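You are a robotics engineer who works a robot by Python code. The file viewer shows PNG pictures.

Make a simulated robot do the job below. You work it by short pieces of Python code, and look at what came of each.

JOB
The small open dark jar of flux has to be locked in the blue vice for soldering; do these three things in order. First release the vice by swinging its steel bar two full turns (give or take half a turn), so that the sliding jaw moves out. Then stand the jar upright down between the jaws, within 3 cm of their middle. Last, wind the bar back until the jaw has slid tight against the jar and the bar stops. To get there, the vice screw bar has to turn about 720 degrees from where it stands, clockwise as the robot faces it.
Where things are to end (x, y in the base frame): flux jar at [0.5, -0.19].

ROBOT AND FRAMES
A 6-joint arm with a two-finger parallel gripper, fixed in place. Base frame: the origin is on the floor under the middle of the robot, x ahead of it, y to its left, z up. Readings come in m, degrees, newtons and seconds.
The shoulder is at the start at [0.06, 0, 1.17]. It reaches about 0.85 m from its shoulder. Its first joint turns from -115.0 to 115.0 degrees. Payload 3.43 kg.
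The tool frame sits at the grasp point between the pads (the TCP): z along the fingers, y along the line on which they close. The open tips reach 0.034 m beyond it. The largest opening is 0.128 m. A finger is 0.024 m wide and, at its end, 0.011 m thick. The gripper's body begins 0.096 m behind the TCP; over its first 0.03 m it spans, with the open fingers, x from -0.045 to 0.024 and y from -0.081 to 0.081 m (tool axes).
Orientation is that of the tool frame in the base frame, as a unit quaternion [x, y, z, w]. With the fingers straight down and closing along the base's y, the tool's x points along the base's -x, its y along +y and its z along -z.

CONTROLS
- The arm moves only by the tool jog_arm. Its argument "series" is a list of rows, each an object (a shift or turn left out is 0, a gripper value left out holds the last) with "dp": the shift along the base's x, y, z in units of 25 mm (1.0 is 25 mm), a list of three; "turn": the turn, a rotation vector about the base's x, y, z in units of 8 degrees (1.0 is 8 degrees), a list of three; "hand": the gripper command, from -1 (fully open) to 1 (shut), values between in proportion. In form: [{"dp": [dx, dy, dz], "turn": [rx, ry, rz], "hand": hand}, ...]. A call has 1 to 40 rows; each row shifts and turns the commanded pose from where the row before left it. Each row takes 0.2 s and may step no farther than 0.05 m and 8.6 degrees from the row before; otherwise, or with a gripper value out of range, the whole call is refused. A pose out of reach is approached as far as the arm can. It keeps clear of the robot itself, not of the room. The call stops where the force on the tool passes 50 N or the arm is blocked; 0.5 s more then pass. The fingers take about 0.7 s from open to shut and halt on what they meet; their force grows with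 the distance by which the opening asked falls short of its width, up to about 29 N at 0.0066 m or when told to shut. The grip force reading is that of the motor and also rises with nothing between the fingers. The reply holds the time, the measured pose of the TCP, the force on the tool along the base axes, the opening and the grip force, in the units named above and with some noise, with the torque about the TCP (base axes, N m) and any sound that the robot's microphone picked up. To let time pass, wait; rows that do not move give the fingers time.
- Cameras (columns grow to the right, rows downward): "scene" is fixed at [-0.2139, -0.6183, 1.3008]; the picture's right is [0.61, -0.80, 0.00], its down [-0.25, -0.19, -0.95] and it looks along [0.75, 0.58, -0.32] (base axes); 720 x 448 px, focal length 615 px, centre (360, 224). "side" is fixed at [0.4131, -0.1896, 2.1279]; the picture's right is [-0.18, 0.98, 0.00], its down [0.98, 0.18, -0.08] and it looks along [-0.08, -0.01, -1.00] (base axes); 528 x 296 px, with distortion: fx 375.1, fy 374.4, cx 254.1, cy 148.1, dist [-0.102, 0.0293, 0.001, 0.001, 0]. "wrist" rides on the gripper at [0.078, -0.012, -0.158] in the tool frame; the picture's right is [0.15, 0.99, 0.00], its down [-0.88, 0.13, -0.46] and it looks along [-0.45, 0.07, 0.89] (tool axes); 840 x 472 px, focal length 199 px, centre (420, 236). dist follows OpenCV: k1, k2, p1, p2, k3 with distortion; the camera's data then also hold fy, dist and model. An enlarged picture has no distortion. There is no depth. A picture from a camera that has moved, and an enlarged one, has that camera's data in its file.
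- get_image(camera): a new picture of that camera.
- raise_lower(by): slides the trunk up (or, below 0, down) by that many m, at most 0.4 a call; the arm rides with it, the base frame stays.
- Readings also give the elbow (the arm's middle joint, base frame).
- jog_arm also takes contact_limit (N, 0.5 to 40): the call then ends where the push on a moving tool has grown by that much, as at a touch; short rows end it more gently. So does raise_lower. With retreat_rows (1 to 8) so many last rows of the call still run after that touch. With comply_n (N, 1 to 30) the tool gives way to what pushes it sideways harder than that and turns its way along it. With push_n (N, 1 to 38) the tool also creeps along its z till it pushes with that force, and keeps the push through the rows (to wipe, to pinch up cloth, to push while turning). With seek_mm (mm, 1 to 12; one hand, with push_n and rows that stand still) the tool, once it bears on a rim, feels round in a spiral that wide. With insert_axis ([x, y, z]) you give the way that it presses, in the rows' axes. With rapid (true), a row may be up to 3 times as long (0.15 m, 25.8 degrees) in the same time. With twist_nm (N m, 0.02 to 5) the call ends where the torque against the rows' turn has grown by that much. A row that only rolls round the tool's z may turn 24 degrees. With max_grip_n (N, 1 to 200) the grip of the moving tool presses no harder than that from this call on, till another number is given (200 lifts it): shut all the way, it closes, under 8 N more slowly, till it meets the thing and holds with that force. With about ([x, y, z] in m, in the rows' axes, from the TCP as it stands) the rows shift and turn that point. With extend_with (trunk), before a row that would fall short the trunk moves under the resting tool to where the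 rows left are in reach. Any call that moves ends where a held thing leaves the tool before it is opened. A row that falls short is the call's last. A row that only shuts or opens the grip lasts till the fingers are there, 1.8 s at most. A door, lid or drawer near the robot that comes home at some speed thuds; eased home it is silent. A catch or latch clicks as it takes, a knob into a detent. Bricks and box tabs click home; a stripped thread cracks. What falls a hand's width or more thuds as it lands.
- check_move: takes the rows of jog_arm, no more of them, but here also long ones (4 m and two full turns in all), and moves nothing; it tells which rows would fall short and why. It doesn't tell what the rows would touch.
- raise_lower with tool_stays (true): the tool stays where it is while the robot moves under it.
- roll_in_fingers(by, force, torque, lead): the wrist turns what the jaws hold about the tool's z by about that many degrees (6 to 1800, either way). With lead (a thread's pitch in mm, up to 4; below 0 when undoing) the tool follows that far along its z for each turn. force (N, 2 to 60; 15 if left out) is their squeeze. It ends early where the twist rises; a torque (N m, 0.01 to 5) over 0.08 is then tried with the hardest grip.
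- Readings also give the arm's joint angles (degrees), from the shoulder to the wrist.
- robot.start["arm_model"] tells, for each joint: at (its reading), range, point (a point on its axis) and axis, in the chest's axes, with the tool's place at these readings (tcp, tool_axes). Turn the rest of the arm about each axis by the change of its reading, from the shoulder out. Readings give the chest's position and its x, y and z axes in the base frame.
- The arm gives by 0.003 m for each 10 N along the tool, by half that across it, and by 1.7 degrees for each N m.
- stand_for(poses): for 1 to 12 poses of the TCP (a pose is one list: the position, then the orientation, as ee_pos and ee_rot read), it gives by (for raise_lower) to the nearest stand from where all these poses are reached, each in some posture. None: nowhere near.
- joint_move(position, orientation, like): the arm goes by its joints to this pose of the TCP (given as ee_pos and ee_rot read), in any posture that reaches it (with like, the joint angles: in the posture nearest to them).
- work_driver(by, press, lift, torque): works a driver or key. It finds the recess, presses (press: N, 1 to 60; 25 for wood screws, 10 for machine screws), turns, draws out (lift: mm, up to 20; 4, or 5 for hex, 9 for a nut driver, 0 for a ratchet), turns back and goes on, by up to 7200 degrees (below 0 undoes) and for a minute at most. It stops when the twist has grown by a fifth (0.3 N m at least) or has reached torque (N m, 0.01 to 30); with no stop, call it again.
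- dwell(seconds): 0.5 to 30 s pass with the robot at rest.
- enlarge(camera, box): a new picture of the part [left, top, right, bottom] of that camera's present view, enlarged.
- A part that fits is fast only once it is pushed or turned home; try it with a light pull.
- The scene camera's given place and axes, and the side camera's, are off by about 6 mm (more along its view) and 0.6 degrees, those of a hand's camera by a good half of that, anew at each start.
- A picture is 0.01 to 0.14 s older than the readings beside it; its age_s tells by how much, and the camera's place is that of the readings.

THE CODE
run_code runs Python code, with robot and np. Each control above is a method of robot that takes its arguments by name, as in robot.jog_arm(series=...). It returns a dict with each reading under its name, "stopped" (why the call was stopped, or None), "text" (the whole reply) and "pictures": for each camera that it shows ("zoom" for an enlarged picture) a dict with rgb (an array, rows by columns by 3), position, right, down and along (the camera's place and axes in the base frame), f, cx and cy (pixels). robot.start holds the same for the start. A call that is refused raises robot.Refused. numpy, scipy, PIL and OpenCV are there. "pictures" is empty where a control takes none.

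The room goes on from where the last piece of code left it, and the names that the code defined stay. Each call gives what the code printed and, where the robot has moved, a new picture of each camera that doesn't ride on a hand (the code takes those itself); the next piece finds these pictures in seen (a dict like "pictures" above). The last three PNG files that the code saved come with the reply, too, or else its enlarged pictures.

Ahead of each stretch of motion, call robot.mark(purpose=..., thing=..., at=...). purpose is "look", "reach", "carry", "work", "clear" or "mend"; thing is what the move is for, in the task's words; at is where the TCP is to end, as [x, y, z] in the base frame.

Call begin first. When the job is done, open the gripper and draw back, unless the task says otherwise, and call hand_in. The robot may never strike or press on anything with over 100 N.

Request:
begin()

```text
The code runs in /workdir/runs/start0.
t: 0.0
ee_pos: [0.3933, -0.2024, 1.1681]
ee_rot: [0.0, 1.0, 0.0, 0.0]
ft_force: [0.3, -0.1, 0.5]
moment: [-0.03, 0.03, -0.01]
gripper_width: 0.1284
gripper_force: 0.0
joint angles: [31.3, 10.3, 0.0, 93.2, 0.0, 76.5, -31.3]
elbow: [0.1344, -0.0459, 1.4592]
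trunk travel left (down, up): [-0.85, 0.14]
chest position: [-0.0002, -0.0007, 1.1699]
chest axes: [[1.0, 0.0, 0.0], [0.0, 1.0, 0.0], [0.0, 0.0, 1.0]]
at 0 s; pictures: scene, side
```

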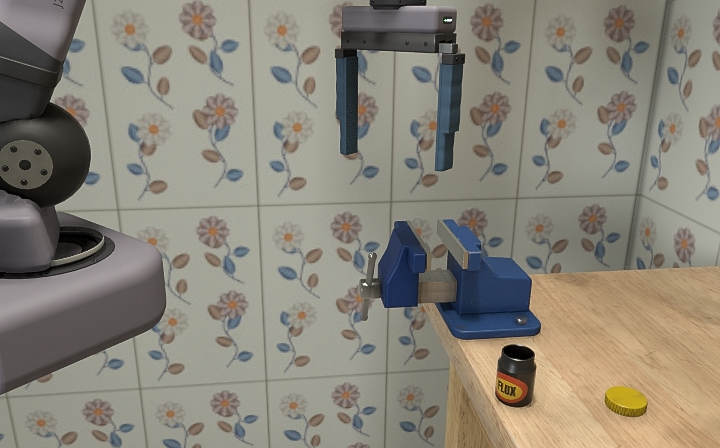

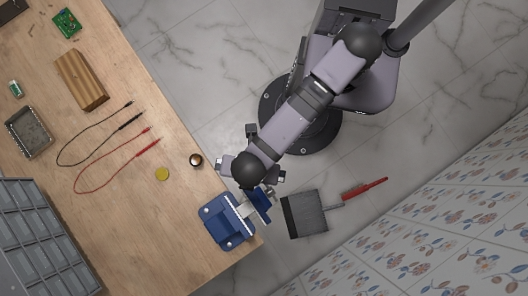

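```python
import numpy as np, json
from PIL import Image
s=robot.start
for k,v in s.items():
    if k!='pictures': print(k,v)
for k,v in s['pictures'].items():
    print(k,{a:b for a,b in v.items() if a!='rgb'})
z1=robot.enlarge(camera='scene',box=[340,200,560,350])
z2=robot.enlarge(camera='side',box=[180,140,300,260])
w=robot.get_image(camera='wrist')
for n,z in (('z1',z1),('z2',z2),('w',w)):
    for k,v in z['pictures'].items():
        print(n,k,v['rgb'].shape,{a:b for a,b in v.items() if a!='rgb'})
        Image.fromarray(v['rgb']).save(n+'.png')
```

```text
stopped None
text t: 0.0
ee_pos: [0.3933, -0.2024, 1.1681]
ee_rot: [0.0, 1.0, 0.0, 0.0]
ft_force: [0.3, -0.1, 0.5]
moment: [-0.03, 0.03, -0.01]
gripper_width: 0.1284
gripper_force: 0.0
joint angles: [31.3, 10.3, 0.0, 93.2, 0.0, 76.5, -31.3]
elbow: [0.1344, -0.0459, 1.4592]
trunk travel left (down, up): [-0.85, 0.14]
chest position: [-0.0002, -0.0007, 1.1699]
chest axes: [[1.0, 0.0, 0.0], [0.0, 1.0, 0.0], [0.0, 0.0, 1.0]]
t 0.0
ee_pos [0.3933, -0.2024, 1.1681]
ee_rot [0.0, 1.0, 0.0, 0.0]
ft_force [0.3, -0.1, 0.5]
moment [-0.03, 0.03, -0.01]
gripper_width 0.1284
gripper_force 0.0
joint angles [31.3, 10.3, 0.0, 93.2, 0.0, 76.5, -31.3]
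elbow [0.1344, -0.0459, 1.4592]
trunk travel left (down, up) [-0.85, 0.14]
chest position [-0.0002, -0.0007, 1.1699]
chest axes [[1.0, 0.0, 0.0], [0.0, 1.0, 0.0], [0.0, 0.0, 1.0]]
arm_model {'at': [31.31, 10.29, 0.0, 93.23, -0.01, 76.48, -31.31], 'range': [[-112.0, 112.0], [-18.0, 155.0], [0.0, 0.0], [2.0, 147.0], [-164.0, 164.0], [-115.0, 115.0], [-172.0, 172.0]], 'point': [[0.06, 0.0, -0.1], [0.06, 0.0, 0.0], [0.0736, -0.0083, 0.0877], [0.1348, -0.0455, 0.286], [0.2223, -0.0987, 0.2973], [0.3934, -0.2028, 0.2491], [0.3934, -0.2028, 0.1791]], 'axis': [[0.0, 0.0, -1.0], [0.5196, 0.8544, 0.0], [0.0, 0.0, 0.0], [0.5196, 0.8544, 0.0], [0.8307, -0.5052, -0.2339], [0.5196, 0.8544, -0.0001], [-0.0001, -0.0001, -1.0]], 'slides': [False, False, False, False, False, False, False], 'tcp': [0.3934, -0.2028, -0.0019], 'tool_axes': [[-1.0, -0.0001, 0.0001], [-0.0001, 1.0, -0.0001], [-0.0001, -0.0001, -1.0]]}
scene {'position': array([-0.2139, -0.6183,  1.3008]), 'right': array([ 0.6066, -0.795 ,  0.    ]), 'down': array([-0.2514, -0.1918, -0.9487]), 'along': array([ 0.7542,  0.5755, -0.3162]), 'f': 615.4, 'cx': 360.0, 'cy': 224.0, 'age_s': 0.044}
wrist {'position': array([ 0.3188, -0.2134,  1.325 ]), 'right': array([-1.460e-01,  9.893e-01,  6.000e-04]), 'down': array([0.8805, 0.1298, 0.4559]), 'along': array([ 0.451 ,  0.0671, -0.89  ]), 'f': 199.2, 'cx': 420.0, 'cy': 236.0, 'age_s': 0.05}
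side {'position': array([ 0.4131, -0.1896,  2.1279]), 'right': array([-0.1807,  0.9835,  0.    ]), 'down': array([ 0.9803,  0.1801, -0.0812]), 'along': array([-0.0799, -0.0147, -0.9967]), 'f': 375.1, 'cx': 254.1, 'cy': 148.1, 'fy': 374.4, 'dist': array([-0.102 ,  0.0293,  0.001 ,  0.001 ,  0.    ]), 'model': 'radial', 'age_s': 0.041}
z1 zoom (448, 720, 3) {'position': array([-0.2139, -0.6183,  1.3008]), 'right': array([ 0.6066, -0.795 ,  0.    ]), 'down': array([-0.2514, -0.1918, -0.9487]), 'along': array([ 0.7542,  0.5755, -0.3162]), 'f': 1838.1, 'cx': 91.2, 'cy': 71.7, 'age_s': 0.044}
z2 zoom (296, 528, 3) {'position': array([ 0.4131, -0.1896,  2.1279]), 'right': array([-0.1807,  0.9835,  0.    ]), 'down': array([ 0.9803,  0.1801, -0.0812]), 'along': array([-0.0799, -0.0147, -0.9967]), 'f': 912.8, 'cx': 299.0, 'cy': 19.9, 'age_s': 0.041}
w wrist (472, 840, 3) {'position': array([ 0.3188, -0.2134,  1.325 ]), 'right': array([-1.460e-01,  9.893e-01,  6.000e-04]), 'down': array([0.8805, 0.1298, 0.4559]), 'along': array([ 0.451 ,  0.0671, -0.89  ]), 'f': 199.2, 'cx': 420.0, 'cy': 236.0, 'age_s': 0.05}
at 0 s; pictures: z1.png, z2.png, w.png
```

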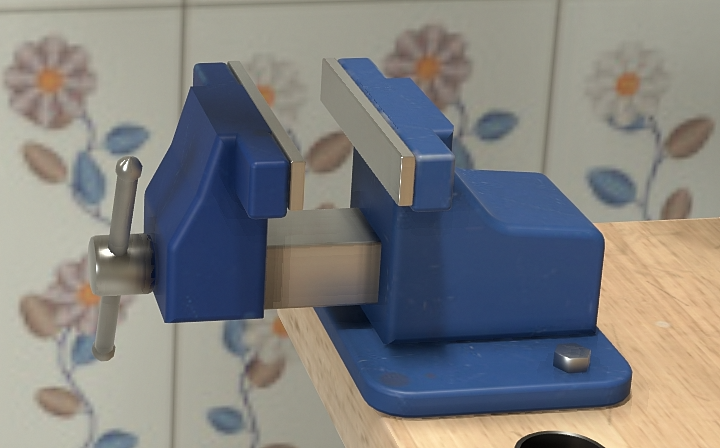

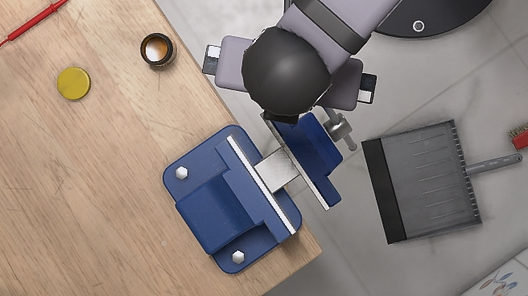

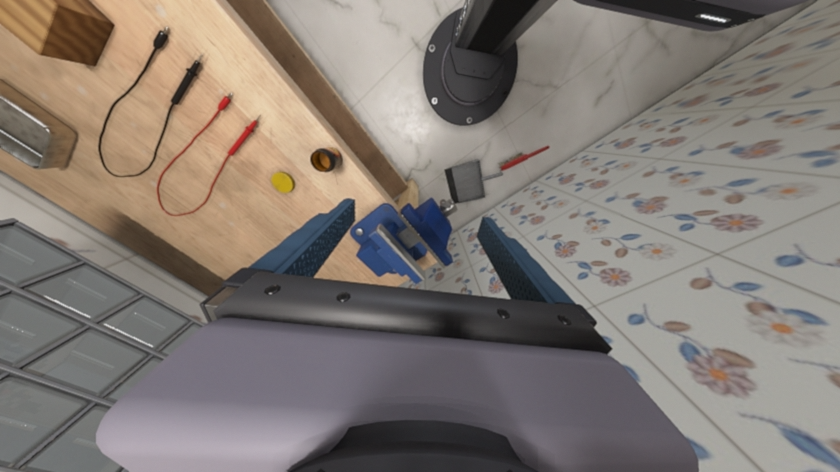

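```python
Z={}
def enl(name,cam,box):
    r=robot.enlarge(camera=cam,box=box)
    v=r['pictures']['zoom']; Z[name]=v
    Image.fromarray(v['rgb']).save(name+'.png')
    print(name,v['rgb'].shape,{a:b for a,b in v.items() if a in('f','cx','cy')})
    return v
enl('sc_bar','scene',[330,240,450,330])
enl('sd_vice','side',[195,180,285,255])
enl('wr_vice','wrist',[340,180,480,295])
```

```text
sc_bar (448, 720, 3) {'f': 3063.5, 'cx': 210.7, 'cy': -79.6}
sd_vice (296, 528, 3) {'f': 1457.7, 'cx': 319.4, 'cy': -124.3}
wr_vice (472, 840, 3) {'f': 817.4, 'cx': 461.0, 'cy': 229.8}
at 0 s; pictures: sc_bar.png, sd_vice.png, wr_vice.png
```

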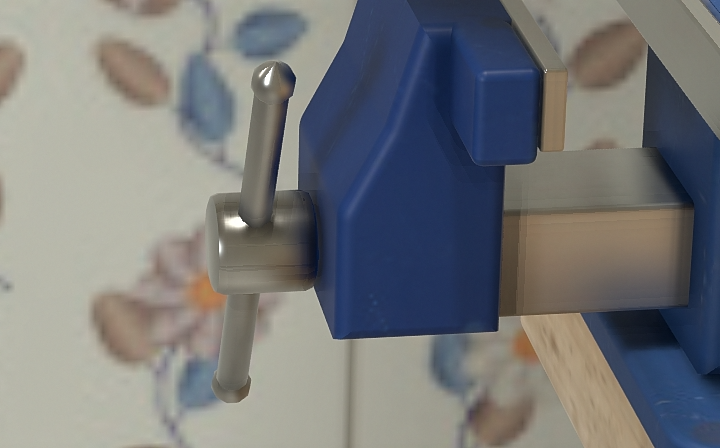

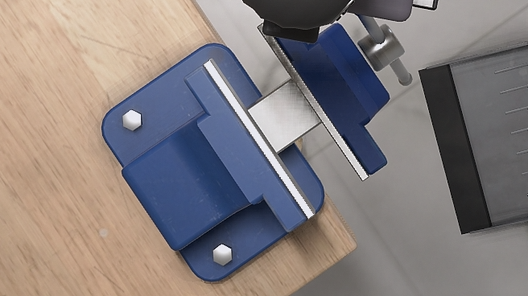

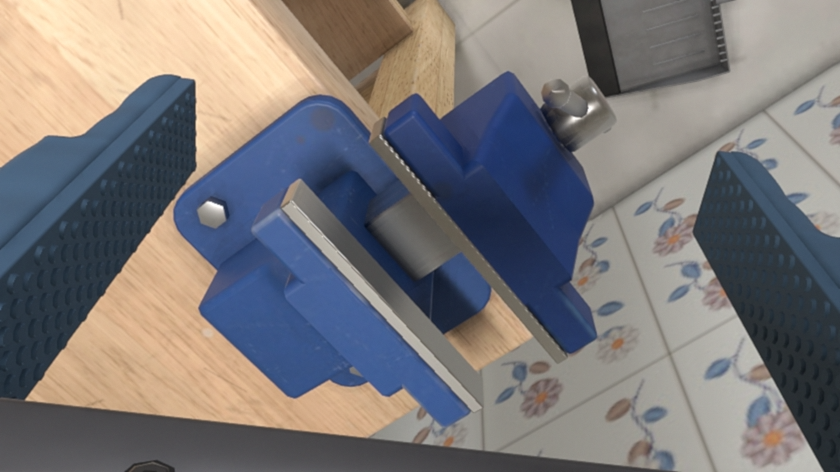

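```python
Z['z1']=z1['pictures']['zoom'];Z['z2']=z2['pictures']['zoom'];Z['w']=w['pictures']['wrist']
def ray(c,u,v):
    if isinstance(c,str): c=Z[c]
    d=c['along']+c['right']*(u-c['cx'])/c['f']+c['down']*(v-c['cy'])/c.get('fy',c['f'])
    return np.array(c['position']),d/np.linalg.norm(d)
def tri(*obs):
    A=np.zeros((3,3));b=np.zeros(3);R=[]
    for c,u,v in obs:
        p,d=ray(c,u,v);M=np.eye(3)-np.outer(d,d);A+=M;b+=M@p;R.append((p,d))
    x=np.linalg.solve(A,b)
    return x.round(4),[round(float(np.linalg.norm(np.cross(x-p,d)))*1000,1) for p,d in R]
def proj(c,x):
    if isinstance(c,str): c=Z[c]
    q=np.array(x)-c['position'];z=q@c['along']
    return np.array([c['cx']+c['f']*(q@c['right'])/z,c['cy']+c['f']*(q@c['down'])/z])
def onz(c,u,v,z):
    p,d=ray(c,u,v);return (p+d*(z-p[2])/d[2]).round(4)
print('fixed near',tri(('z1',401,157),('sd_vice',212,59),('wr_vice',299,179)))
print('fixed far',tri(('z1',322,60),('sd_vice',315,213),('wr_vice',482,407)))
print('slide near',tri(('z1',304,162),('wr_vice',371,140)))
print('slide far',tri(('z1',237,62),('sd_vice',363,181),('wr_vice',558,363)))
print('bar top',tri(('sc_bar',273,80),('wr_vice',557,95)))
print('bar bot',tri(('sc_bar',232,385),('sd_vice',405,79)))
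print('hub',tri(('sc_bar',250,243),('sd_vice',383,48),('wr_vice',582,115)))
enl('sc_jar','scene',[470,335,570,415])
enl('sd_jar','side',[166,143,226,177])
enl('wr_jar','wrist',[290,140,360,180])
```

```text
fixed near (array([ 0.4735, -0.2628,  1.0043]), [4.1, 3.1, 5.8])
fixed far (array([ 0.5765, -0.1643,  1.0058]), [0.9, 1.2, 0.5])
slide near (array([ 0.4449, -0.233 ,  1.0061]), [0.7, 0.7])
slide far (array([ 0.5457, -0.1324,  1.006 ]), [0.8, 0.8, 1.0])
bar top (array([ 0.4177, -0.1579,  0.9943]), [0.1, 0.1])
bar bot (array([ 0.471 , -0.104 ,  0.8633]), [0.1, 0.1])
hub (array([ 0.4461, -0.1307,  0.9276]), [1.3, 0.6, 1.3])
sc_jar (448, 720, 3) {'f': 3446.4, 'cx': -536.0, 'cy': -621.6}
sd_jar (296, 528, 3) {'f': 3241.1, 'cx': 768.6, 'cy': 44.5}
wr_jar (472, 840, 3) {'f': 2350.1, 'cx': 1541.0, 'cy': 1132.8}
at 0 s; pictures: sc_jar.png, sd_jar.png, wr_jar.png
```

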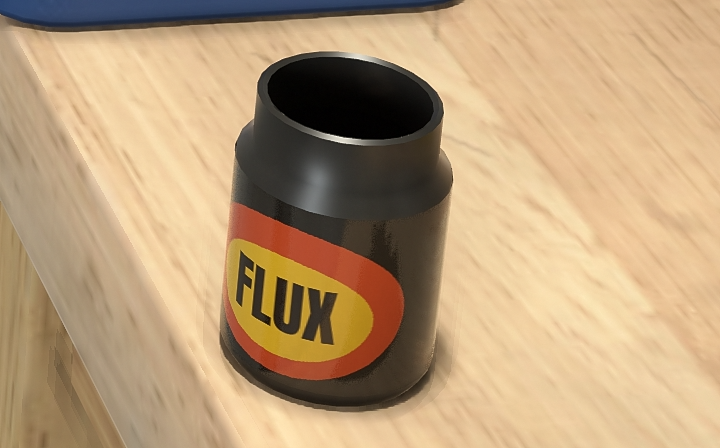

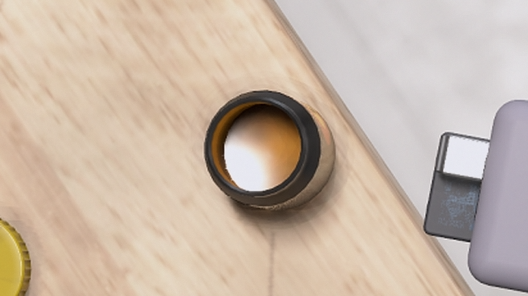

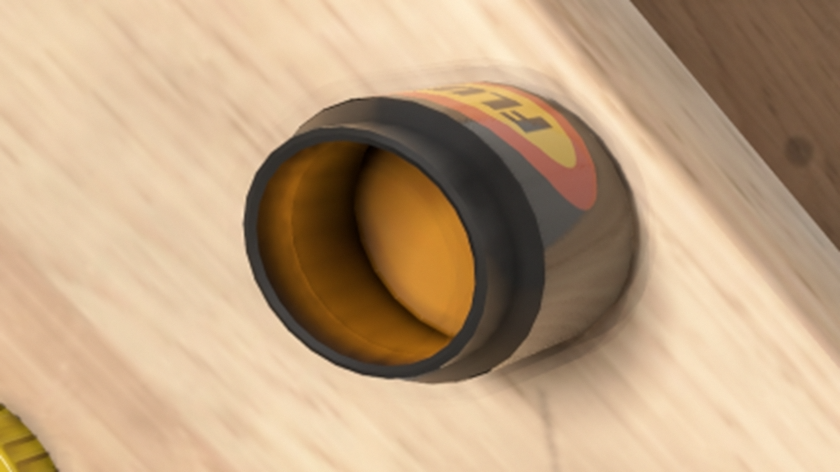

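```python
print('fixed near',tri(('z1',401,157),('sd_vice',212,59),('wr_vice',291,200)))
jt=tri(('sc_jar',350,97),('sd_jar',255,148),('wr_jar',365,252));print('jar top',jt)
J=jt[0]
for c,wpx in (('sc_jar',187),('sd_jar',101),('wr_jar',245)):
    cam=Z[c];q=J-cam['position'];print(c,'neck dia',wpx/cam['f']*(q@cam['along']), np.linalg.norm(q), q@cam['along'])
import cv2
def draw(cname,curves,out,col=(0,255,0),scale=1):
    im=Z[cname]['rgb'].copy()
    if scale!=1: im=cv2.resize(im,None,fx=scale,fy=scale,interpolation=cv2.INTER_CUBIC)
    for cv in curves:
        p=np.array([(proj(cname,x)+0.5)*scale-0.5 for x in cv])
        cv2.polylines(im,[np.round(p*16).astype(np.int32)],False,col,1,cv2.LINE_AA,4)
    Image.fromarray(im).save(out)
def circ(c,r,a=(1,0,0),b=(0,1,0)):
    t=np.linspace(0,2*np.pi,73);return np.array(c)+r*np.outer(np.cos(t),a)+r*np.outer(np.sin(t),b)
for c in ('sc_jar','sd_jar','wr_jar'):
    draw(c,[circ(J,0.0195),circ(J-[0,0,0.019],0.0235),circ(J-[0,0,0.065],0.0235)],'o_'+c+'.png')
```

```text
fixed near (array([ 0.4768, -0.2632,  1.006 ]), [1.2, 1.8, 0.6])
jar top (array([ 0.3892, -0.3858,  0.9397]), [0.4, 0.3, 0.6])
sc_jar neck dia 0.0381358453255571 0.7403911601309136 0.7028415899999999
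sd_jar neck dia 0.037054191999629754 1.204526832411798 1.18907269
wr_jar neck dia 0.037853428875367 0.4279415964825107 0.36309936
at 0 s; pictures: o_sc_jar.png, o_sd_jar.png, o_wr_jar.png
```

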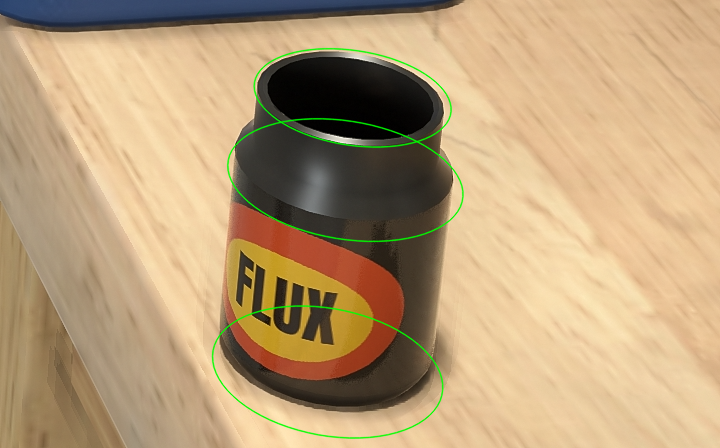

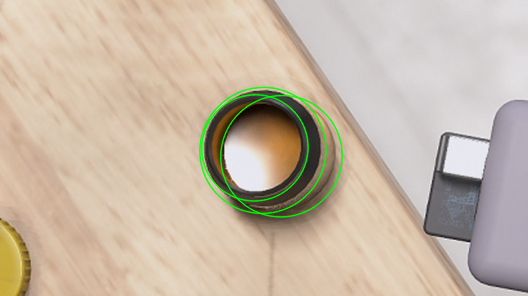

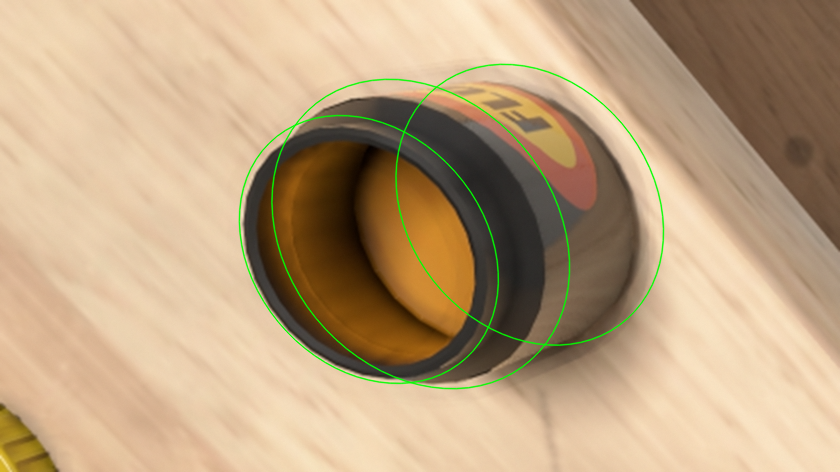

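```python
enl('sc_fing','scene',[320,80,480,180])
enl('sc_gap','scene',[385,215,495,310])
print('wall base', onz({**s['pictures']['side']},300,296,0), onz({**s['pictures']['side']},528,128,0))
a=np.array([0.705,-0.709,0]);a/=np.linalg.norm(a);b=np.array([-a[1],a[0],0]);up=np.array([0,0,1.])
print(a,b)
# beam top corner at fixed body
print('beam near',tri(('z1',380,240),('sd_vice',247,110),('wr_vice',367,226)))
print('beam far',tri(('z1',352,208),('sd_vice',275,153),('wr_vice',418,280)))
from scipy.spatial.transform import Rotation as Rot
AM=s['arm_model']
def fk(q,chest=np.array([0,0,1.17])):
    T=np.eye(4);pts=[]
    for i in range(7):
        ax=np.array(AM['axis'][i]);p=np.array(AM['point'][i])
        pts.append(T[:3,:3]@p+T[:3,3]+chest)
        if np.linalg.norm(ax)<0.5: continue
        R=Rot.from_rotvec(ax/np.linalg.norm(ax)*np.radians(q[i]-AM['at'][i])).as_matrix()
        M=np.eye(4);M[:3,:3]=R;M[:3,3]=p-R@p;T=T@M
    return T[:3,:3]@np.array(AM['tcp'])+T[:3,3]+chest, T[:3,:3]@np.array(AM['tool_axes']).T, pts
print(fk(AM['at'])[:2])
from scipy.optimize import least_squares
idx=[0,1,3,4,5,6]
def ik(p,R,q0,chest=np.array([0,0,1.17])):
    def f(x):
        q=np.zeros(7);q[idx]=x
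        pp,RR,_=fk(q,chest)
        return np.r_[(pp-p)*1000,Rot.from_matrix(RR@R.T).as_rotvec()*200]
    r=least_squares(f,np.array(q0,float)[idx],method='lm')
    q=np.zeros(7);q[idx]=r.x
    return q,np.abs(r.fun).max()
```

```text
sc_fing (448, 720, 3) {'f': 2757.1, 'cx': 180.8, 'cy': 645.1}
sc_gap (448, 720, 3) {'f': 2902.3, 'cx': -17.3, 'cy': 42.4}
wall base [1.0031 0.1761 0.    ] [-0.154   1.2981  0.    ]
[ 0.70510366 -0.70910425  0.        ] [0.70910425 0.70510366 0.        ]
beam near (array([ 0.5162, -0.233 ,  0.9442]), [2.5, 3.2, 0.7])
beam far (array([ 0.5451, -0.2029,  0.9437]), [1.0, 1.4, 0.6])
(array([ 0.3934, -0.2028,  1.1681]), array([[-1.e+00, -1.e-04, -1.e-04],
       [-1.e-04,  1.e+00, -1.e-04],
       [ 1.e-04, -1.e-04, -1.e+00]]))
at 0 s; pictures: sc_fing.png, sc_gap.png
```

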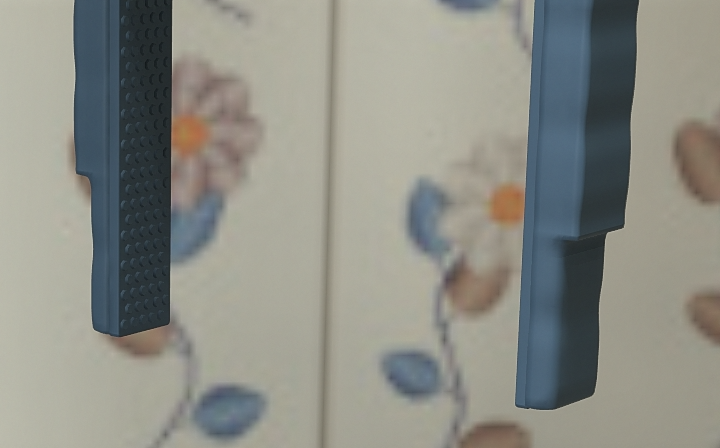

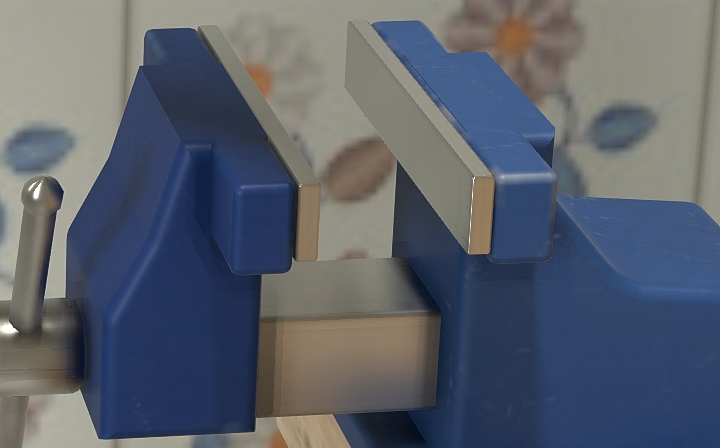

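```python
P0=np.array(s['ee_pos'])
for sy in (1,-1):
    for sx in (-1,1):
        x=P0+[sx*0.012,sy*0.0642,-0.034]
        print(sy,sx,proj('sc_fing',x).round(1),proj('wr_vice',x).round(1))
H=np.array([0.4446,-0.1310,0.9283])
def Rtool(z,y):
    z=np.array(z,float);z/=np.linalg.norm(z);y=np.array(y,float);y=y-z*(y@z);y/=np.linalg.norm(y)
    return np.c_[np.cross(y,z),y,z]
Rc=Rtool(a,b)
print(Rc)
def cpos(phi,R=0.055,depth=0.014,H=H):
    # phi: clockwise as seen from the front, from straight up; right (seen from front) = -b
    return H+R*(np.cos(np.radians(phi))*up-np.sin(np.radians(phi))*b)+a*(depth-0.034)
print('bar angle', np.degrees(np.arctan2(-(np.array([0.4177,-0.1579,0.9943])-np.array([0.471,-0.104,0.8633]))@b,0.9943-0.8633)))
for dz in (0,-0.1,-0.2,-0.3,-0.4,0.1):
    print('dz',dz)
    q=np.array([-10,60,0,120,-120,80,100.])
    for phi in (0,90,180,270):
        q,e=ik(cpos(phi),Rc,q,np.array([0,0,1.17+dz]));print(phi,q.round(0),round(e,2))
qc=Rot.from_matrix(Rc).as_quat()
print(robot.stand_for(poses=[list(cpos(p))+list(qc) for p in range(0,360,45)]))
```

```text
1 -1 [107.7 348.9] [723.2 140.3]
1 1 [159.8 334.8] [696.5 225.6]
-1 -1 [499.8 414.3] [201.   66.3]
-1 1 [547.4 397. ] [200.8 159.1]
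[[ 0.          0.70910425  0.70510366]
 [ 0.          0.70510366 -0.70910425]
 [-1.          0.          0.        ]]
bar angle 30.0549007876601
dz 0
0 [ -18.   62.    0.  139. -116.   99.  199.] 0.0
90 [  -8.   78.    0.  136. -122.  110.  209.] 0.0
180 [ -18.   85.    0.  120. -115.  101.  202.] 0.0
270 [ -23.   72.    0.  123. -111.   95.  193.] 0.0
dz -0.1
0 [ -18.   36.    0.  150. -117.   93.  186.] 0.0
90 [  -8.   54.    0.  152. -124.  106.  202.] 0.0
180 [ -18.   64.    0.  138. -116.  100.  200.] 0.0
270 [ -23.   50.    0.  136. -111.   92.  186.] 0.0
dz -0.2
0 [ -18.    8.    0.  154. -116.   82.  164.] 0.0
90 [  -8.   22.    0.  162. -127.   92.  183.] 0.0
180 [ -18.   39.    0.  150. -117.   94.  188.] 0.0
270 [ -23.   27.    0.  143. -111.   86.  170.] 0.0
dz -0.3
0 [ -18.  -15.    0.  148. -110.   71.  137.] 0.0
90 [  -8.  -13.    0.  161. -122.   72.  154.] 0.0
180 [ -18.   10.    0.  154. -116.   83.  166.] 0.0
270 [ -23.    5.    0.  142. -108.   78.  149.] 0.0
dz -0.4
0 [ -18.  -25.    0.  135. -100.   64.  112.] 0.0
90 [  -8.  -32.    0.  150. -109.   58.  124.] 0.0
180 [ -18.  -13.    0.  149. -110.   71.  139.] 0.0
270 [ -23.  -10.    0.  134. -102.   72.  126.] 0.0
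dz 0.1
0 [ -18.   83.    0.  122. -115.  101.  202.] 0.0
90 [  -8.   96.    0.  116. -122.  109.  207.] 0.0
180 [ -18.  103.    0.   98. -116.  100.  199.] 0.0
270 [ -23.   91.    0.  104. -111.   95.  194.] 0.0
{'stopped': None, 'text': 'by: 0.0', 'by': 0.0, 'pictures': {}}
at 0 s; pictures: scene, side
```

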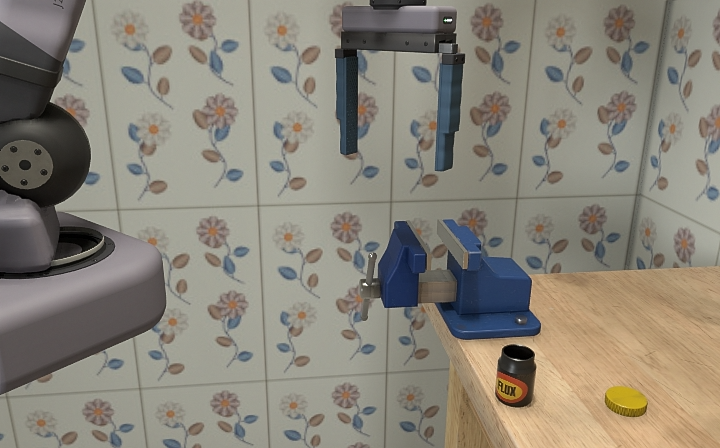

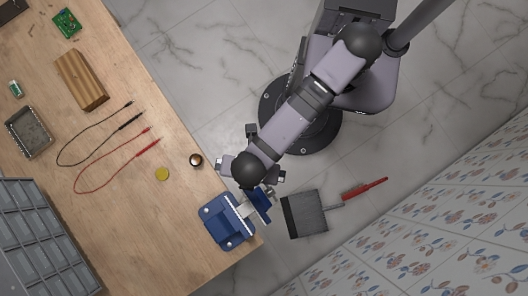

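```python
R0=Rot.from_quat(s['ee_rot']).as_matrix()
q0=np.array(s['joint angles'])
def crankR(tilt,roll):
    z=a*np.cos(np.radians(tilt))-up*np.sin(np.radians(tilt))
    return Rtool(z,b)@Rot.from_euler('z',roll,degrees=True).as_matrix()
def pin(phi,R,depth,Rt,Hc):
    # TCP so that the finger axis crosses the bar plane at radius R, tip 'depth' beyond it
    return Hc+R*(np.cos(np.radians(phi))*up-np.sin(np.radians(phi))*b)+Rt[:,2]*(depth-0.034)
Rj=Rtool(-up,b)
for tilt in (0,10,20):
  for roll in (-45,-60,-90):
    Rt=crankR(tilt,roll)
    q=np.array([-10,60,0,120,-120,80,150.]);Q=[]
    for phi in range(0,360,30):
        q,e=ik(pin(phi,0.055,0.014,Rt,H),Rt,q);Q.append(q)
    Q=np.array(Q)
    print(tilt,roll,'rot from start',np.degrees(Rot.from_matrix(Rt@R0.T).magnitude()).round(),'to jar',np.degrees(Rot.from_matrix(Rt@Rj.T).magnitude()).round(),Q.min(0).round(),Q.max(0).round())
print(ik(np.array([0.389,-0.386,0.935]),Rj,q0),ik(np.array([0.507,-0.194,1.0]),Rj,q0))
def rows_from(poses,p0,Rm0,hand=None):
    rows=[];p=np.array(p0);R=Rm0
    for i,(pp,RR) in enumerate(poses):
        r={'dp':((pp-p)/0.025).tolist(),'turn':(np.degrees(Rot.from_matrix(RR@R.T).as_rotvec())/8).tolist()}
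        if hand is not None:
            h=hand[i] if hasattr(hand,'__len__') else hand
            if h is not None: r['hand']=float(h)
        rows.append(r);p=pp;R=RR
    return rows
def slerp(Ra,Rb,t): return Rot.from_rotvec(Rot.from_matrix(Rb@Ra.T).as_rotvec()*t).as_matrix()@Ra
for tilt,roll in ((0,-45),(0,-90),(10,-45)):
    Rt=crankR(tilt,roll);pe=pin(-5,0.055,-0.03,Rt,H)
    poses=[(P0+(pe-P0)*t,slerp(R0,Rt,t)) for t in np.linspace(0,1,17)[1:]]
    q=q0
    print(tilt,roll)
    for p,R in poses:
        q,e=ik(p,R,q);print('  ',q.round(),round(e,1))
    poses+=[(pin(ph,0.055,0.014,Rt,H),Rt) for ph in range(-5,360,20)]
    print(robot.check_move(series=rows_from(poses,P0,R0))['text'])
```

```text
0 -45 rot from start 90.0 to jar 98.0 [ -23.   62.    0.  118. -122.   95.  148.] [  -8.   85.    0.  141. -111.  110.  164.]
0 -60 rot from start 91.0 to jar 104.0 [ -23.   62.    0.  118. -122.   95.  133.] [  -8.   85.    0.  141. -111.  110.  149.]
0 -90 rot from start 98.0 to jar 120.0 [ -23.   62.    0.  118. -122.   95.  103.] [  -8.   85.    0.  141. -111.  110.  119.]
10 -45 rot from start 80.0 to jar 90.0 [ -22.   51.    0.  126. -128.   84.  144.] [  -7.   76.    0.  148. -114.  100.  160.]
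10 -60 rot from start 81.0 to jar 97.0 [ -22.   51.    0.  126. -128.   84.  129.] [  -7.   76.    0.  148. -114.  100.  145.]
10 -90 rot from start 90.0 to jar 114.0 [ -22.   51.    0.  126. -128.   84.   99.] [  -7.   76.    0.  148. -114.  100.  115.]
20 -45 rot from start 70.0 to jar 82.0 [ -20.   38.    0.  132. -135.   72.  138.] [  -4.   65.    0.  153. -117.   88.  156.]
20 -60 rot from start 71.0 to jar 90.0 [ -20.   38.    0.  132. -135.   72.  123.] [  -4.   65.    0.  153. -117.   88.  141.]
20 -90 rot from start 82.0 to jar 109.0 [ -20.   38.    0.  132. -135.   72.   93.] [  -4.   65.    0.  153. -117.   88.  111.]
(array([ 4.95613103e+01,  4.82506235e+01,  0.00000000e+00,  7.90101001e+01,
       -7.16571714e-04,  5.27373584e+01, -4.39681442e+00]), np.float64(3.000357257512497e-13)) (array([ 2.34632390e+01,  3.83009323e+01,  0.00000000e+00,  8.35825571e+01,
       -1.07118933e-03,  5.81145924e+01,  2.17016597e+01]), np.float64(1.1102230246251565e-13))
0 -45
   [ 29.   5.   0. 102.  -2.  67. -29.] 0.0
   [ 27.   1.   0. 110.  -4.  59. -25.] 0.0
   [ 24.  -3.   0. 117.  -8.  50. -20.] 0.0
   [ 21.  -6.   0. 125. -14.  41. -13.] 0.0
   [ 18.  -8.   0. 131. -23.  33.  -1.] 0.0
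   [ 14.  -9.   0. 138. -39.  27.  18.] 0.0
   [  9.  -9.   0. 144. -63.  25.  45.] 0.0
   [  4.  -7.   0. 149. -88.  27.  74.] 0.0
   [  -1.   -3.    0.  153. -105.   35.   96.] 0.0
   [  -6.    4.    0.  156. -115.   45.  113.] 0.0
   [ -11.   13.    0.  157. -118.   57.  125.] 0.0
   [ -16.   23.    0.  157. -119.   68.  135.] 0.0
   [ -21.   34.    0.  155. -116.   77.  143.] 0.0
   [ -25.   45.    0.  151. -112.   85.  150.] 0.0
   [ -28.   54.    0.  146. -108.   91.  155.] 0.0
   [ -30.   63.    0.  141. -104.   96.  158.] 0.0
would fall short: row 8, 9, 10, 11, 12, 13, 14, 15, 16, 21 (row 8: joint 3 at its end (1 is at the shoulder); short by 0.005 m and 2.0 degrees; another posture of the arm reaches the last pose; with extend_with the robot looks for a place from which the rows are in reach)
0 -90
   [ 28.   6.   0. 101.  -4.  69. -29.] 0.0
   [ 24.   3.   0. 108.  -9.  61. -25.] 0.0
   [ 20.  -0.   0. 115. -15.  54. -20.] 0.0
   [ 16.  -3.   0. 121. -23.  47. -12.] 0.0
   [ 12.  -4.   0. 128. -33.  42.  -1.] 0.0
   [  7.  -4.   0. 133. -46.  39.  13.] 0.0
   [  2.  -3.   0. 138. -61.  38.  30.] 0.0
   [ -3.  -1.   0. 143. -76.  40.  47.] 0.0
   [ -7.   3.   0. 147. -88.  45.  62.] 0.0
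   [-12.   9.   0. 149. -97.  51.  75.] 0.0
   [ -16.   17.    0.  151. -103.   59.   85.] 0.0
   [ -20.   26.    0.  151. -106.   67.   94.] 0.0
   [ -24.   35.    0.  150. -107.   75.  101.] 0.0
   [ -26.   45.    0.  148. -106.   83.  106.] 0.0
   [ -29.   54.    0.  145. -105.   89.  110.] 0.0
   [ -30.   63.    0.  141. -104.   96.  113.] 0.0
would fall short: row 10, 11, 12, 13, 14, 15, 16, 20, 21 (row 10: joint 3 at its end (1 is at the shoulder); short by 0.013 m and 6.0 degrees; another posture of the arm reaches the last pose; with extend_with the robot looks for a place from which the rows are in reach)
10 -45
   [ 29.   6.   0. 101.  -1.  68. -29.] 0.0
   [ 27.   2.   0. 108.  -4.  60. -26.] 0.0
   [ 25.  -1.   0. 115.  -6.  52. -21.] 0.0
   [ 22.  -4.   0. 122. -11.  45. -15.] 0.0
   [ 19.  -7.   0. 128. -18.  37.  -7.] 0.0
   [ 15.  -8.   0. 134. -29.  31.   7.] 0.0
   [ 12.  -9.   0. 140. -46.  26.  26.] 0.0
   [  7.  -8.   0. 145. -68.  25.  52.] 0.0
   [  3.  -6.   0. 149. -89.  29.  77.] 0.0
   [  -2.   -2.    0.  153. -104.   36.   97.] 0.0
   [  -7.    4.    0.  155. -112.   45.  111.] 0.0
   [ -12.   12.    0.  156. -116.   54.  123.] 0.0
   [ -17.   21.    0.  156. -117.   64.  132.] 0.0
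   [ -22.   31.    0.  154. -115.   72.  140.] 0.0
   [ -25.   40.    0.  152. -112.   79.  147.] 0.0
   [ -29.   49.    0.  148. -108.   85.  151.] 0.0
would fall short: row 9, 10, 11, 12, 13, 14, 15, 16, 21 (row 9: joint 3 at its end (1 is at the shoulder); short by 0.007 m and 3.0 degrees; another posture of the arm reaches the last pose; with extend_with the robot looks for a place from which the rows are in reach)
at 0 s; pictures: scene, side
```

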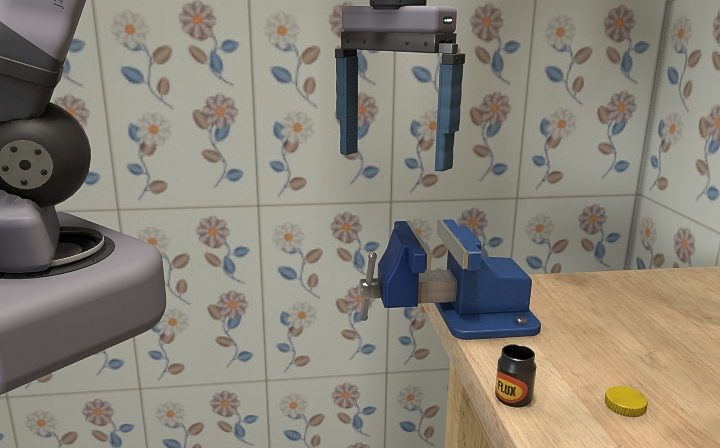

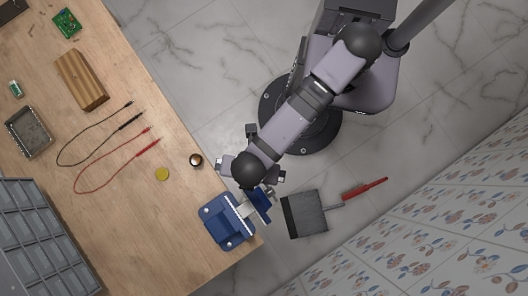

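```python
from scipy.optimize import minimize
from scipy.interpolate import BSpline
SH=np.array([0.06,0,1.17])
def crankR(tilt,roll,yaw=0):
    return Rot.from_euler('z',yaw,degrees=True).as_matrix()@Rtool(a*np.cos(np.radians(tilt))-up*np.sin(np.radians(tilt)),b)@Rot.from_euler('z',roll,degrees=True).as_matrix()
def loc(x): 
    d=np.asarray(x)-H; return np.stack([d@a,d@b,d[...,2]],-1)
def boxd(L,lo,hi):
    return np.linalg.norm(np.maximum(np.maximum(np.array(lo)-L,L-np.array(hi)),0),axis=-1)
def handpts(p,R,op=0.0):
    pts=[]
    for z in (0.034,0.0,-0.04,-0.09):
        for sx in (-0.012,0.012):
            for sy in (-1,1):
                pts.append([sx,sy*(op/2+(0.011 if z>-0.01 else 0.02)),z])
    for z in (-0.096,-0.16):
        for sx in (-0.045,0.03):
            for sy in (-0.085,0,0.085): pts.append([sx,sy,z])
    for sy in (-0.04,0.02): pts.append([0.1,sy,-0.15])
    return p+np.array(pts)@R.T
def clear(p,R,op=0.0,out=0.0):
    L=loc(handpts(p,R,op))
    d=[boxd(L,[-0.012-out,-0.05,-0.08],[0.008,0.05,0.075]), boxd(L,[0.018-out,-0.072,-0.03],[0.25,0.072,0.08]), boxd(L,[0.06,-2,-1],[1,0.13,-0.045])]
    return np.min(d)
def elbow_d(p,R): return np.linalg.norm(p-0.251*R[:,2]-SH)
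for J4 in (135,140,143,147):
    q=q0.copy();q[3]=J4;pp,RR,_=fk(q);print(J4,round(elbow_d(pp,RR),4))
def bez(P,t):
    from math import comb
    n=len(P)-1
    return sum(comb(n,i)*np.outer((1-t)**(n-i)*t**i,P[i]) for i in range(n+1))
def plan(pA,RA,pB,RB,dmin=0.275,cmin=0.025,opf=lambda t:0.0,out=0.0,x0=None):
    rv=Rot.from_matrix(RB@RA.T).as_rotvec()
    A=np.r_[pA,0,0,0];B=np.r_[pB,rv]
    ts=np.linspace(0,1,25)
    def curve(x,t): return bez([A,*x.reshape(2,6),B],t)
    def cost(x):
        C=curve(x,ts);Rs=Rot.from_rotvec(C[:,3:]).as_matrix()@RA
        c=24*(np.sum(np.diff(C[:,:3],axis=0)**2)+0.03*np.sum(np.diff(C[:,3:],axis=0)**2))
        for t,p,R in zip(ts[1:-1],C[1:-1,:3],Rs[1:-1]):
            c+=300*max(0,dmin-elbow_d(p,R))**2+300*max(0,cmin-clear(p,R,opf(t),out))**2
        return c
    if x0 is None: x0=np.r_[A+(B-A)/3,A+2*(B-A)/3]
    r=minimize(cost,x0,method='BFGS',options={'maxiter':80})
    def f(t):
        C=curve(r.x,np.atleast_1d(t));return list(zip(C[:,:3],Rot.from_rotvec(C[:,3:]).as_matrix()@RA))
    return f,r.fun
for yaw in (0,-10):
    Rt=crankR(0,-55,yaw);pe=pin(-5,0.055,-0.03,Rt,H)
    f,c=plan(P0,R0,pe,Rt,opf=lambda t:max(0,0.128*(1-3*t)))
    poses=f(np.linspace(0,1,19)[1:]);q=q0
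    print('yaw',yaw,c)
    for p,R in poses:
        q,e=ik(p,R,q);print('  ',p.round(3),q.round(),round(clear(p,R),3),round(elbow_d(p,R),3))
    poses+=[(pin(ph,0.055,0.014,Rt,H-a*0.02),Rt) for ph in range(-5,360,20)]
    print(robot.check_move(series=rows_from(poses,P0,R0))['text'])
```

```text
135 0.2943
140 0.271
143 0.2568
147 0.2375
yaw 0 0.1560130266234444
   [ 0.396 -0.196  1.159] [ 29.   7.   0.  99.  -2.  70. -28.] 0.116 0.443
   [ 0.399 -0.188  1.149] [ 25.   4.   0. 105.  -6.  63. -23.] 0.106 0.42
   [ 0.401 -0.178  1.138] [ 21.   1.   0. 111. -11.  57. -15.] 0.096 0.396
   [ 0.403 -0.167  1.127] [ 16.  -1.   0. 118. -19.  51.  -5.] 0.086 0.371
   [ 0.404 -0.155  1.116] [ 11.  -2.   0. 123. -29.  47.   9.] 0.075 0.347
   [ 0.405 -0.143  1.104] [  5.  -2.   0. 128. -41.  45.  25.] 0.064 0.325
   [ 0.405 -0.13   1.092] [ -2.  -0.   0. 132. -53.  45.  43.] 0.053 0.306
   [ 0.406 -0.118  1.08 ] [ -8.   3.   0. 136. -63.  48.  59.] 0.044 0.291
   [ 0.406 -0.106  1.068] [-14.   8.   0. 138. -71.  52.  74.] 0.037 0.281
   [ 0.405 -0.095  1.056] [-20.  13.   0. 139. -76.  57.  86.] 0.032 0.276
   [ 0.405 -0.085  1.044] [-24.  20.   0. 139. -80.  62.  97.] 0.027 0.275
   [ 0.405 -0.077  1.033] [-28.  27.   0. 139. -83.  67. 106.] 0.025 0.276
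   [ 0.404 -0.071  1.023] [-31.  33.   0. 138. -85.  72. 113.] 0.025 0.278
   [ 0.404 -0.067  1.013] [-33.  40.   0. 138. -87.  76. 120.] 0.027 0.28
   [ 0.403 -0.066  1.004] [-34.  46.   0. 138. -89.  80. 127.] 0.028 0.281
   [ 0.403 -0.068  0.996] [-34.  51.   0. 138. -93.  84. 134.] 0.026 0.279
   [ 0.403 -0.073  0.989] [-33.  57.   0. 139. -97.  89. 141.] 0.023 0.275
   [ 0.403 -0.082  0.983] [ -30.   63.    0.  141. -104.   96.  148.] 0.018 0.268
every row is in reach
yaw -10 0.1446537464452296
   [ 0.398 -0.196  1.158] [ 28.   7.   0.  99.  -3.  70. -27.] 0.115 0.442
   [ 0.401 -0.188  1.148] [ 25.   5.   0. 105.  -7.  63. -21.] 0.105 0.421
   [ 0.403 -0.178  1.137] [ 21.   2.   0. 111. -13.  57. -13.] 0.095 0.398
   [ 0.404 -0.168  1.127] [ 16.   0.   0. 116. -20.  52.  -3.] 0.085 0.376
   [ 0.404 -0.156  1.117] [ 11.  -1.   0. 121. -28.  49.   9.] 0.076 0.355
   [ 0.403 -0.144  1.106] [  5.  -1.   0. 126. -37.  47.  22.] 0.066 0.335
   [ 0.402 -0.132  1.096] [ -0.  -1.   0. 130. -47.  47.  36.] 0.058 0.317
   [ 0.401 -0.119  1.086] [ -6.   1.   0. 133. -55.  48.  50.] 0.051 0.303
   [ 0.4   -0.108  1.075] [-11.   4.   0. 136. -63.  51.  63.] 0.046 0.291
   [ 0.398 -0.097  1.065] [-17.   8.   0. 138. -68.  54.  74.] 0.041 0.282
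   [ 0.397 -0.087  1.055] [-21.  13.   0. 139. -73.  58.  85.] 0.037 0.277
   [ 0.396 -0.078  1.044] [-26.  19.   0. 139. -76.  62.  94.] 0.035 0.275
   [ 0.396 -0.072  1.034] [-29.  25.   0. 139. -79.  66. 103.] 0.034 0.275
   [ 0.397 -0.067  1.024] [-32.  31.   0. 138. -81.  70. 111.] 0.033 0.278
   [ 0.399 -0.065  1.014] [-33.  38.   0. 137. -84.  75. 118.] 0.032 0.283
   [ 0.402 -0.065  1.003] [-34.  45.   0. 136. -86.  79. 125.] 0.029 0.29
   [ 0.406 -0.068  0.993] [-34.  53.   0. 134. -89.  84. 131.] 0.023 0.298
   [ 0.411 -0.075  0.983] [-32.  60.   0. 132. -93.  91. 137.] 0.015 0.309
every row is in reach
at 0 s; pictures: scene, side
```

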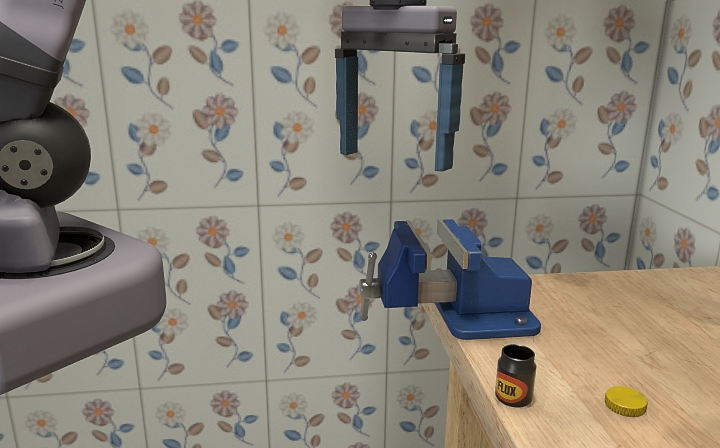

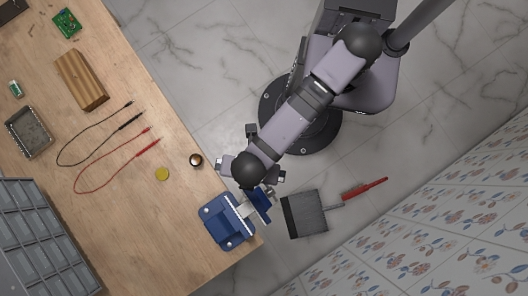

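```python
def ease(n,r=0.25):
    # trapezoid speed profile with smooth ramps
    t=(np.arange(n)+0.5)/n
    v=np.minimum(1,np.minimum(t,1-t)/r);v=np.sin(v*np.pi/2)
    return np.cumsum(v)/v.sum()
def arc_times(f,n,r=0.25,wrot=0.3):
    tt=np.linspace(0,1,201);P=f(tt)
    ds=[np.hypot(np.linalg.norm(P[i+1][0]-P[i][0]),wrot*Rot.from_matrix(P[i+1][1]@P[i][1].T).magnitude()) for i in range(200)]
    S=np.r_[0,np.cumsum(ds)];return np.interp(ease(n,r)*S[-1],S,tt)
Rt=crankR(0,-55,-7)
q=np.array([-10,60,0,120,-120,80,150.]);Q=[]
for phi in range(0,360,20):
    q,e=ik(pin(phi,0.055,0.014,Rt,H-a*0.03),Rt,q);Q.append(q)
print(np.min(Q,0).round(),np.max(Q,0).round())
pe=pin(-5,0.055,-0.028,Rt,H)
f,c=plan(P0,R0,pe,Rt,opf=lambda t:max(0,0.128*(1-2*t)))
poses=f(arc_times(f,19))
hand=list(np.clip(np.linspace(-1,1,8)[1:],-1,1))+[1]*12
rows=rows_from(poses,P0,R0,hand)
print(max(np.linalg.norm(r['turn'])*8 for r in rows),max(np.linalg.norm(r['dp'])*25 for r in rows),min(clear(p,R) for p,R in poses))
ck=robot.check_move(series=rows)['text'];print(ck)
def show(r): print({k:r[k] for k in ('stopped','t','ee_pos','ee_rot','ft_force','moment','gripper_width','gripper_force','joint angles','chest position') if k in r}); 
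if ck.startswith('every'):
    robot.mark(purpose='reach',thing='steel bar of the vice',at=pe.tolist())
    r=robot.jog_arm(series=rows);print(r['text'])
    cmdP,cmdR=poses[-1]
    print('err',(np.array(r['ee_pos'])-cmdP).round(4))
    Z['w1']=robot.get_image(camera='wrist')['pictures']['wrist'];Image.fromarray(Z['w1']['rgb']).save('w1.png')
```

```text
[ -31.   61.    0.  115. -103.   91.  134.] [-23.  84.   0. 139. -97.  98. 155.]
6.322981468062112 18.81009043385958 0.013824422763920801
every row is in reach
t: 4.2
ee_pos: [0.41, -0.0804, 0.9846]
ee_rot: [-0.018, 0.707, -0.568, 0.42]
ft_force: [-0.5, -0.2, -0.4]
moment: [0.03, -0.01, -0.02]
gripper_width: 0.0001
gripper_force: 22.9
joint angles: [-31.3, 60.5, 0.0, 134.9, -96.5, 91.7, 140.2]
elbow: [0.2941, 0.1446, 1.2909]
joints allow a turn about the tool's z of: [30.0, -310.0]
trunk travel left (down, up): [-0.85, 0.14]
chest position: [-0.0002, -0.0008, 1.1699]
chest axes: [[1.0, 0.0, 0.0], [0.0, 1.0, 0.0001], [0.0, -0.0001, 1.0]]
err [ 0.     -0.0017  0.0015]
at 4 s; pictures: scene, side, w1.png
```

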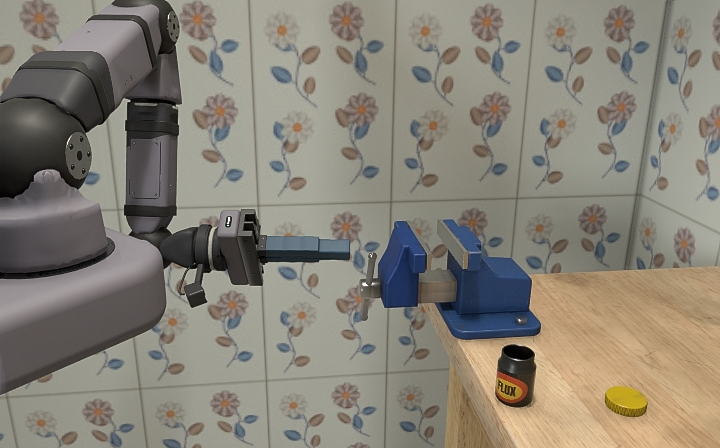

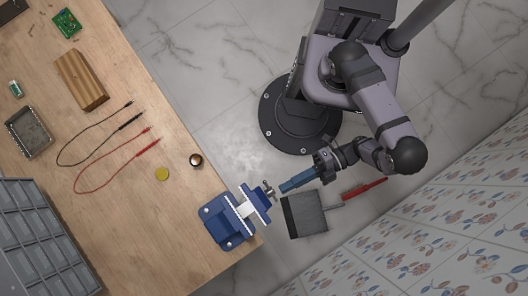

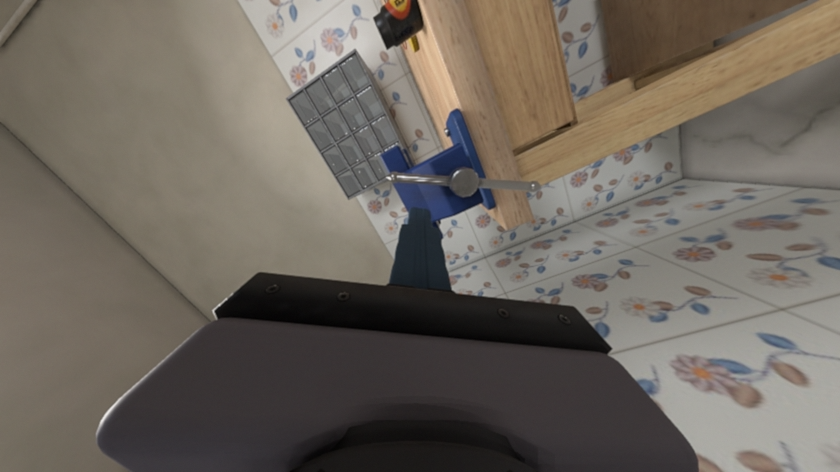

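```python
enl('wr_bar','wrist',[375,135,555,236])
enl('sc_bar1','scene',[320,230,460,325])
enl('sd_bar1','side',[225,170,313,220])
```

```text
wr_bar (472, 840, 3) {'f': 929.4, 'cx': 210.0, 'cy': 471.7}
sc_bar1 (448, 720, 3) {'f': 2902.3, 'cx': 218.5, 'cy': -28.3}
sd_bar1 (296, 528, 3) {'f': 2200.7, 'cx': 175.8, 'cy': -128.6}
at 4 s; pictures: wr_bar.png, sc_bar1.png, sd_bar1.png
```

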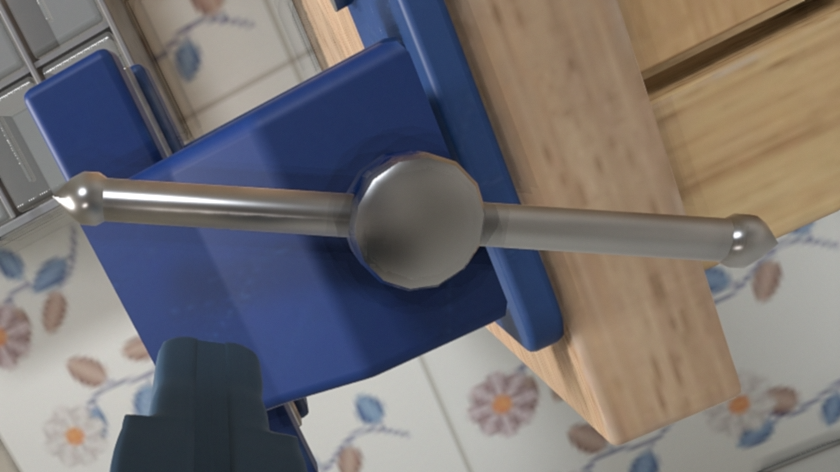

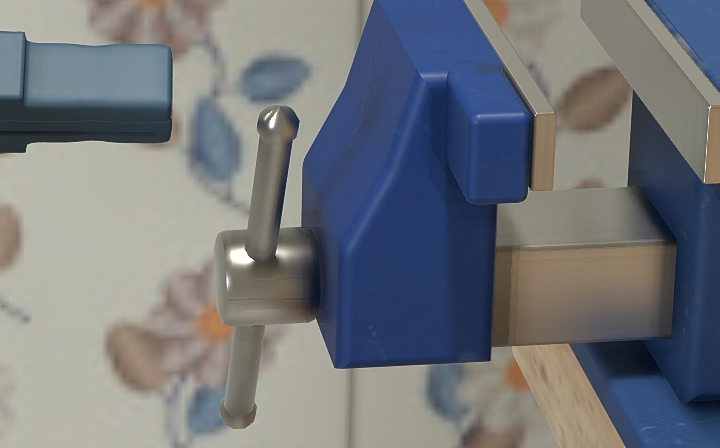

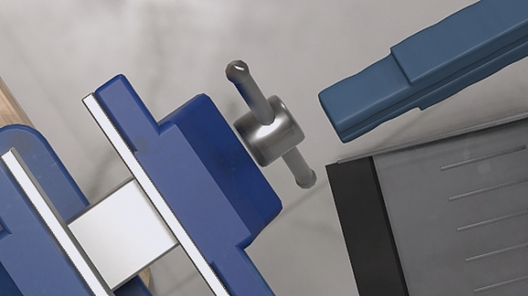

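```python
tp=tri(('wr_bar',89,198),('sc_bar1',278,124),('sd_bar1',238,72))
bt=tri(('wr_bar',741,241),('sc_bar1',238,411),('sd_bar1',306,178))
print(tp,bt,(tp[0]+bt[0])/2,np.linalg.norm(tp[0]-bt[0]))
print(tri(('sc_bar1',278,124),('sd_bar1',238,72)),tri(('sc_bar1',238,411),('sd_bar1',306,178)))
rr=robot.get_image(camera='scene')
Pm=np.array(r['ee_pos']);Rm=Rot.from_quat(r['ee_rot']).as_matrix()
def tipbox(p,R,op=0):
    c=[p+R@np.array([sx*0.012,sy*(0.011+op/2),0.034]) for sx,sy in ((1,1),(1,-1),(-1,-1),(-1,1),(1,1))]
    return [c]+[[x,x-R[:,2]*0.04] for x in c[:4]]
for c in ('wr_bar','sc_bar1','sd_bar1'):
    draw(c,tipbox(Pm,Rm)+[[tp[0],bt[0]],circ((tp[0]+bt[0])/2-a*0.012,0.014,b,up)],'o_'+c+'.png',scale=1.5 if c[:2]=='sd' else 1)
```

```text
(array([ 0.4182, -0.157 ,  0.9929]), [0.9, 0.9, 0.8]) (array([ 0.4709, -0.1035,  0.8619]), [1.4, 1.4, 0.1]) [ 0.44455 -0.13025  0.9274 ] 0.1509984768135096
(array([ 0.4184, -0.1567,  0.9935]), [0.6, 0.6]) (array([ 0.4708, -0.1037,  0.8636]), [0.1, 0.1])
at 4 s; pictures: o_wr_bar.png, o_sc_bar1.png, o_sd_bar1.png
```

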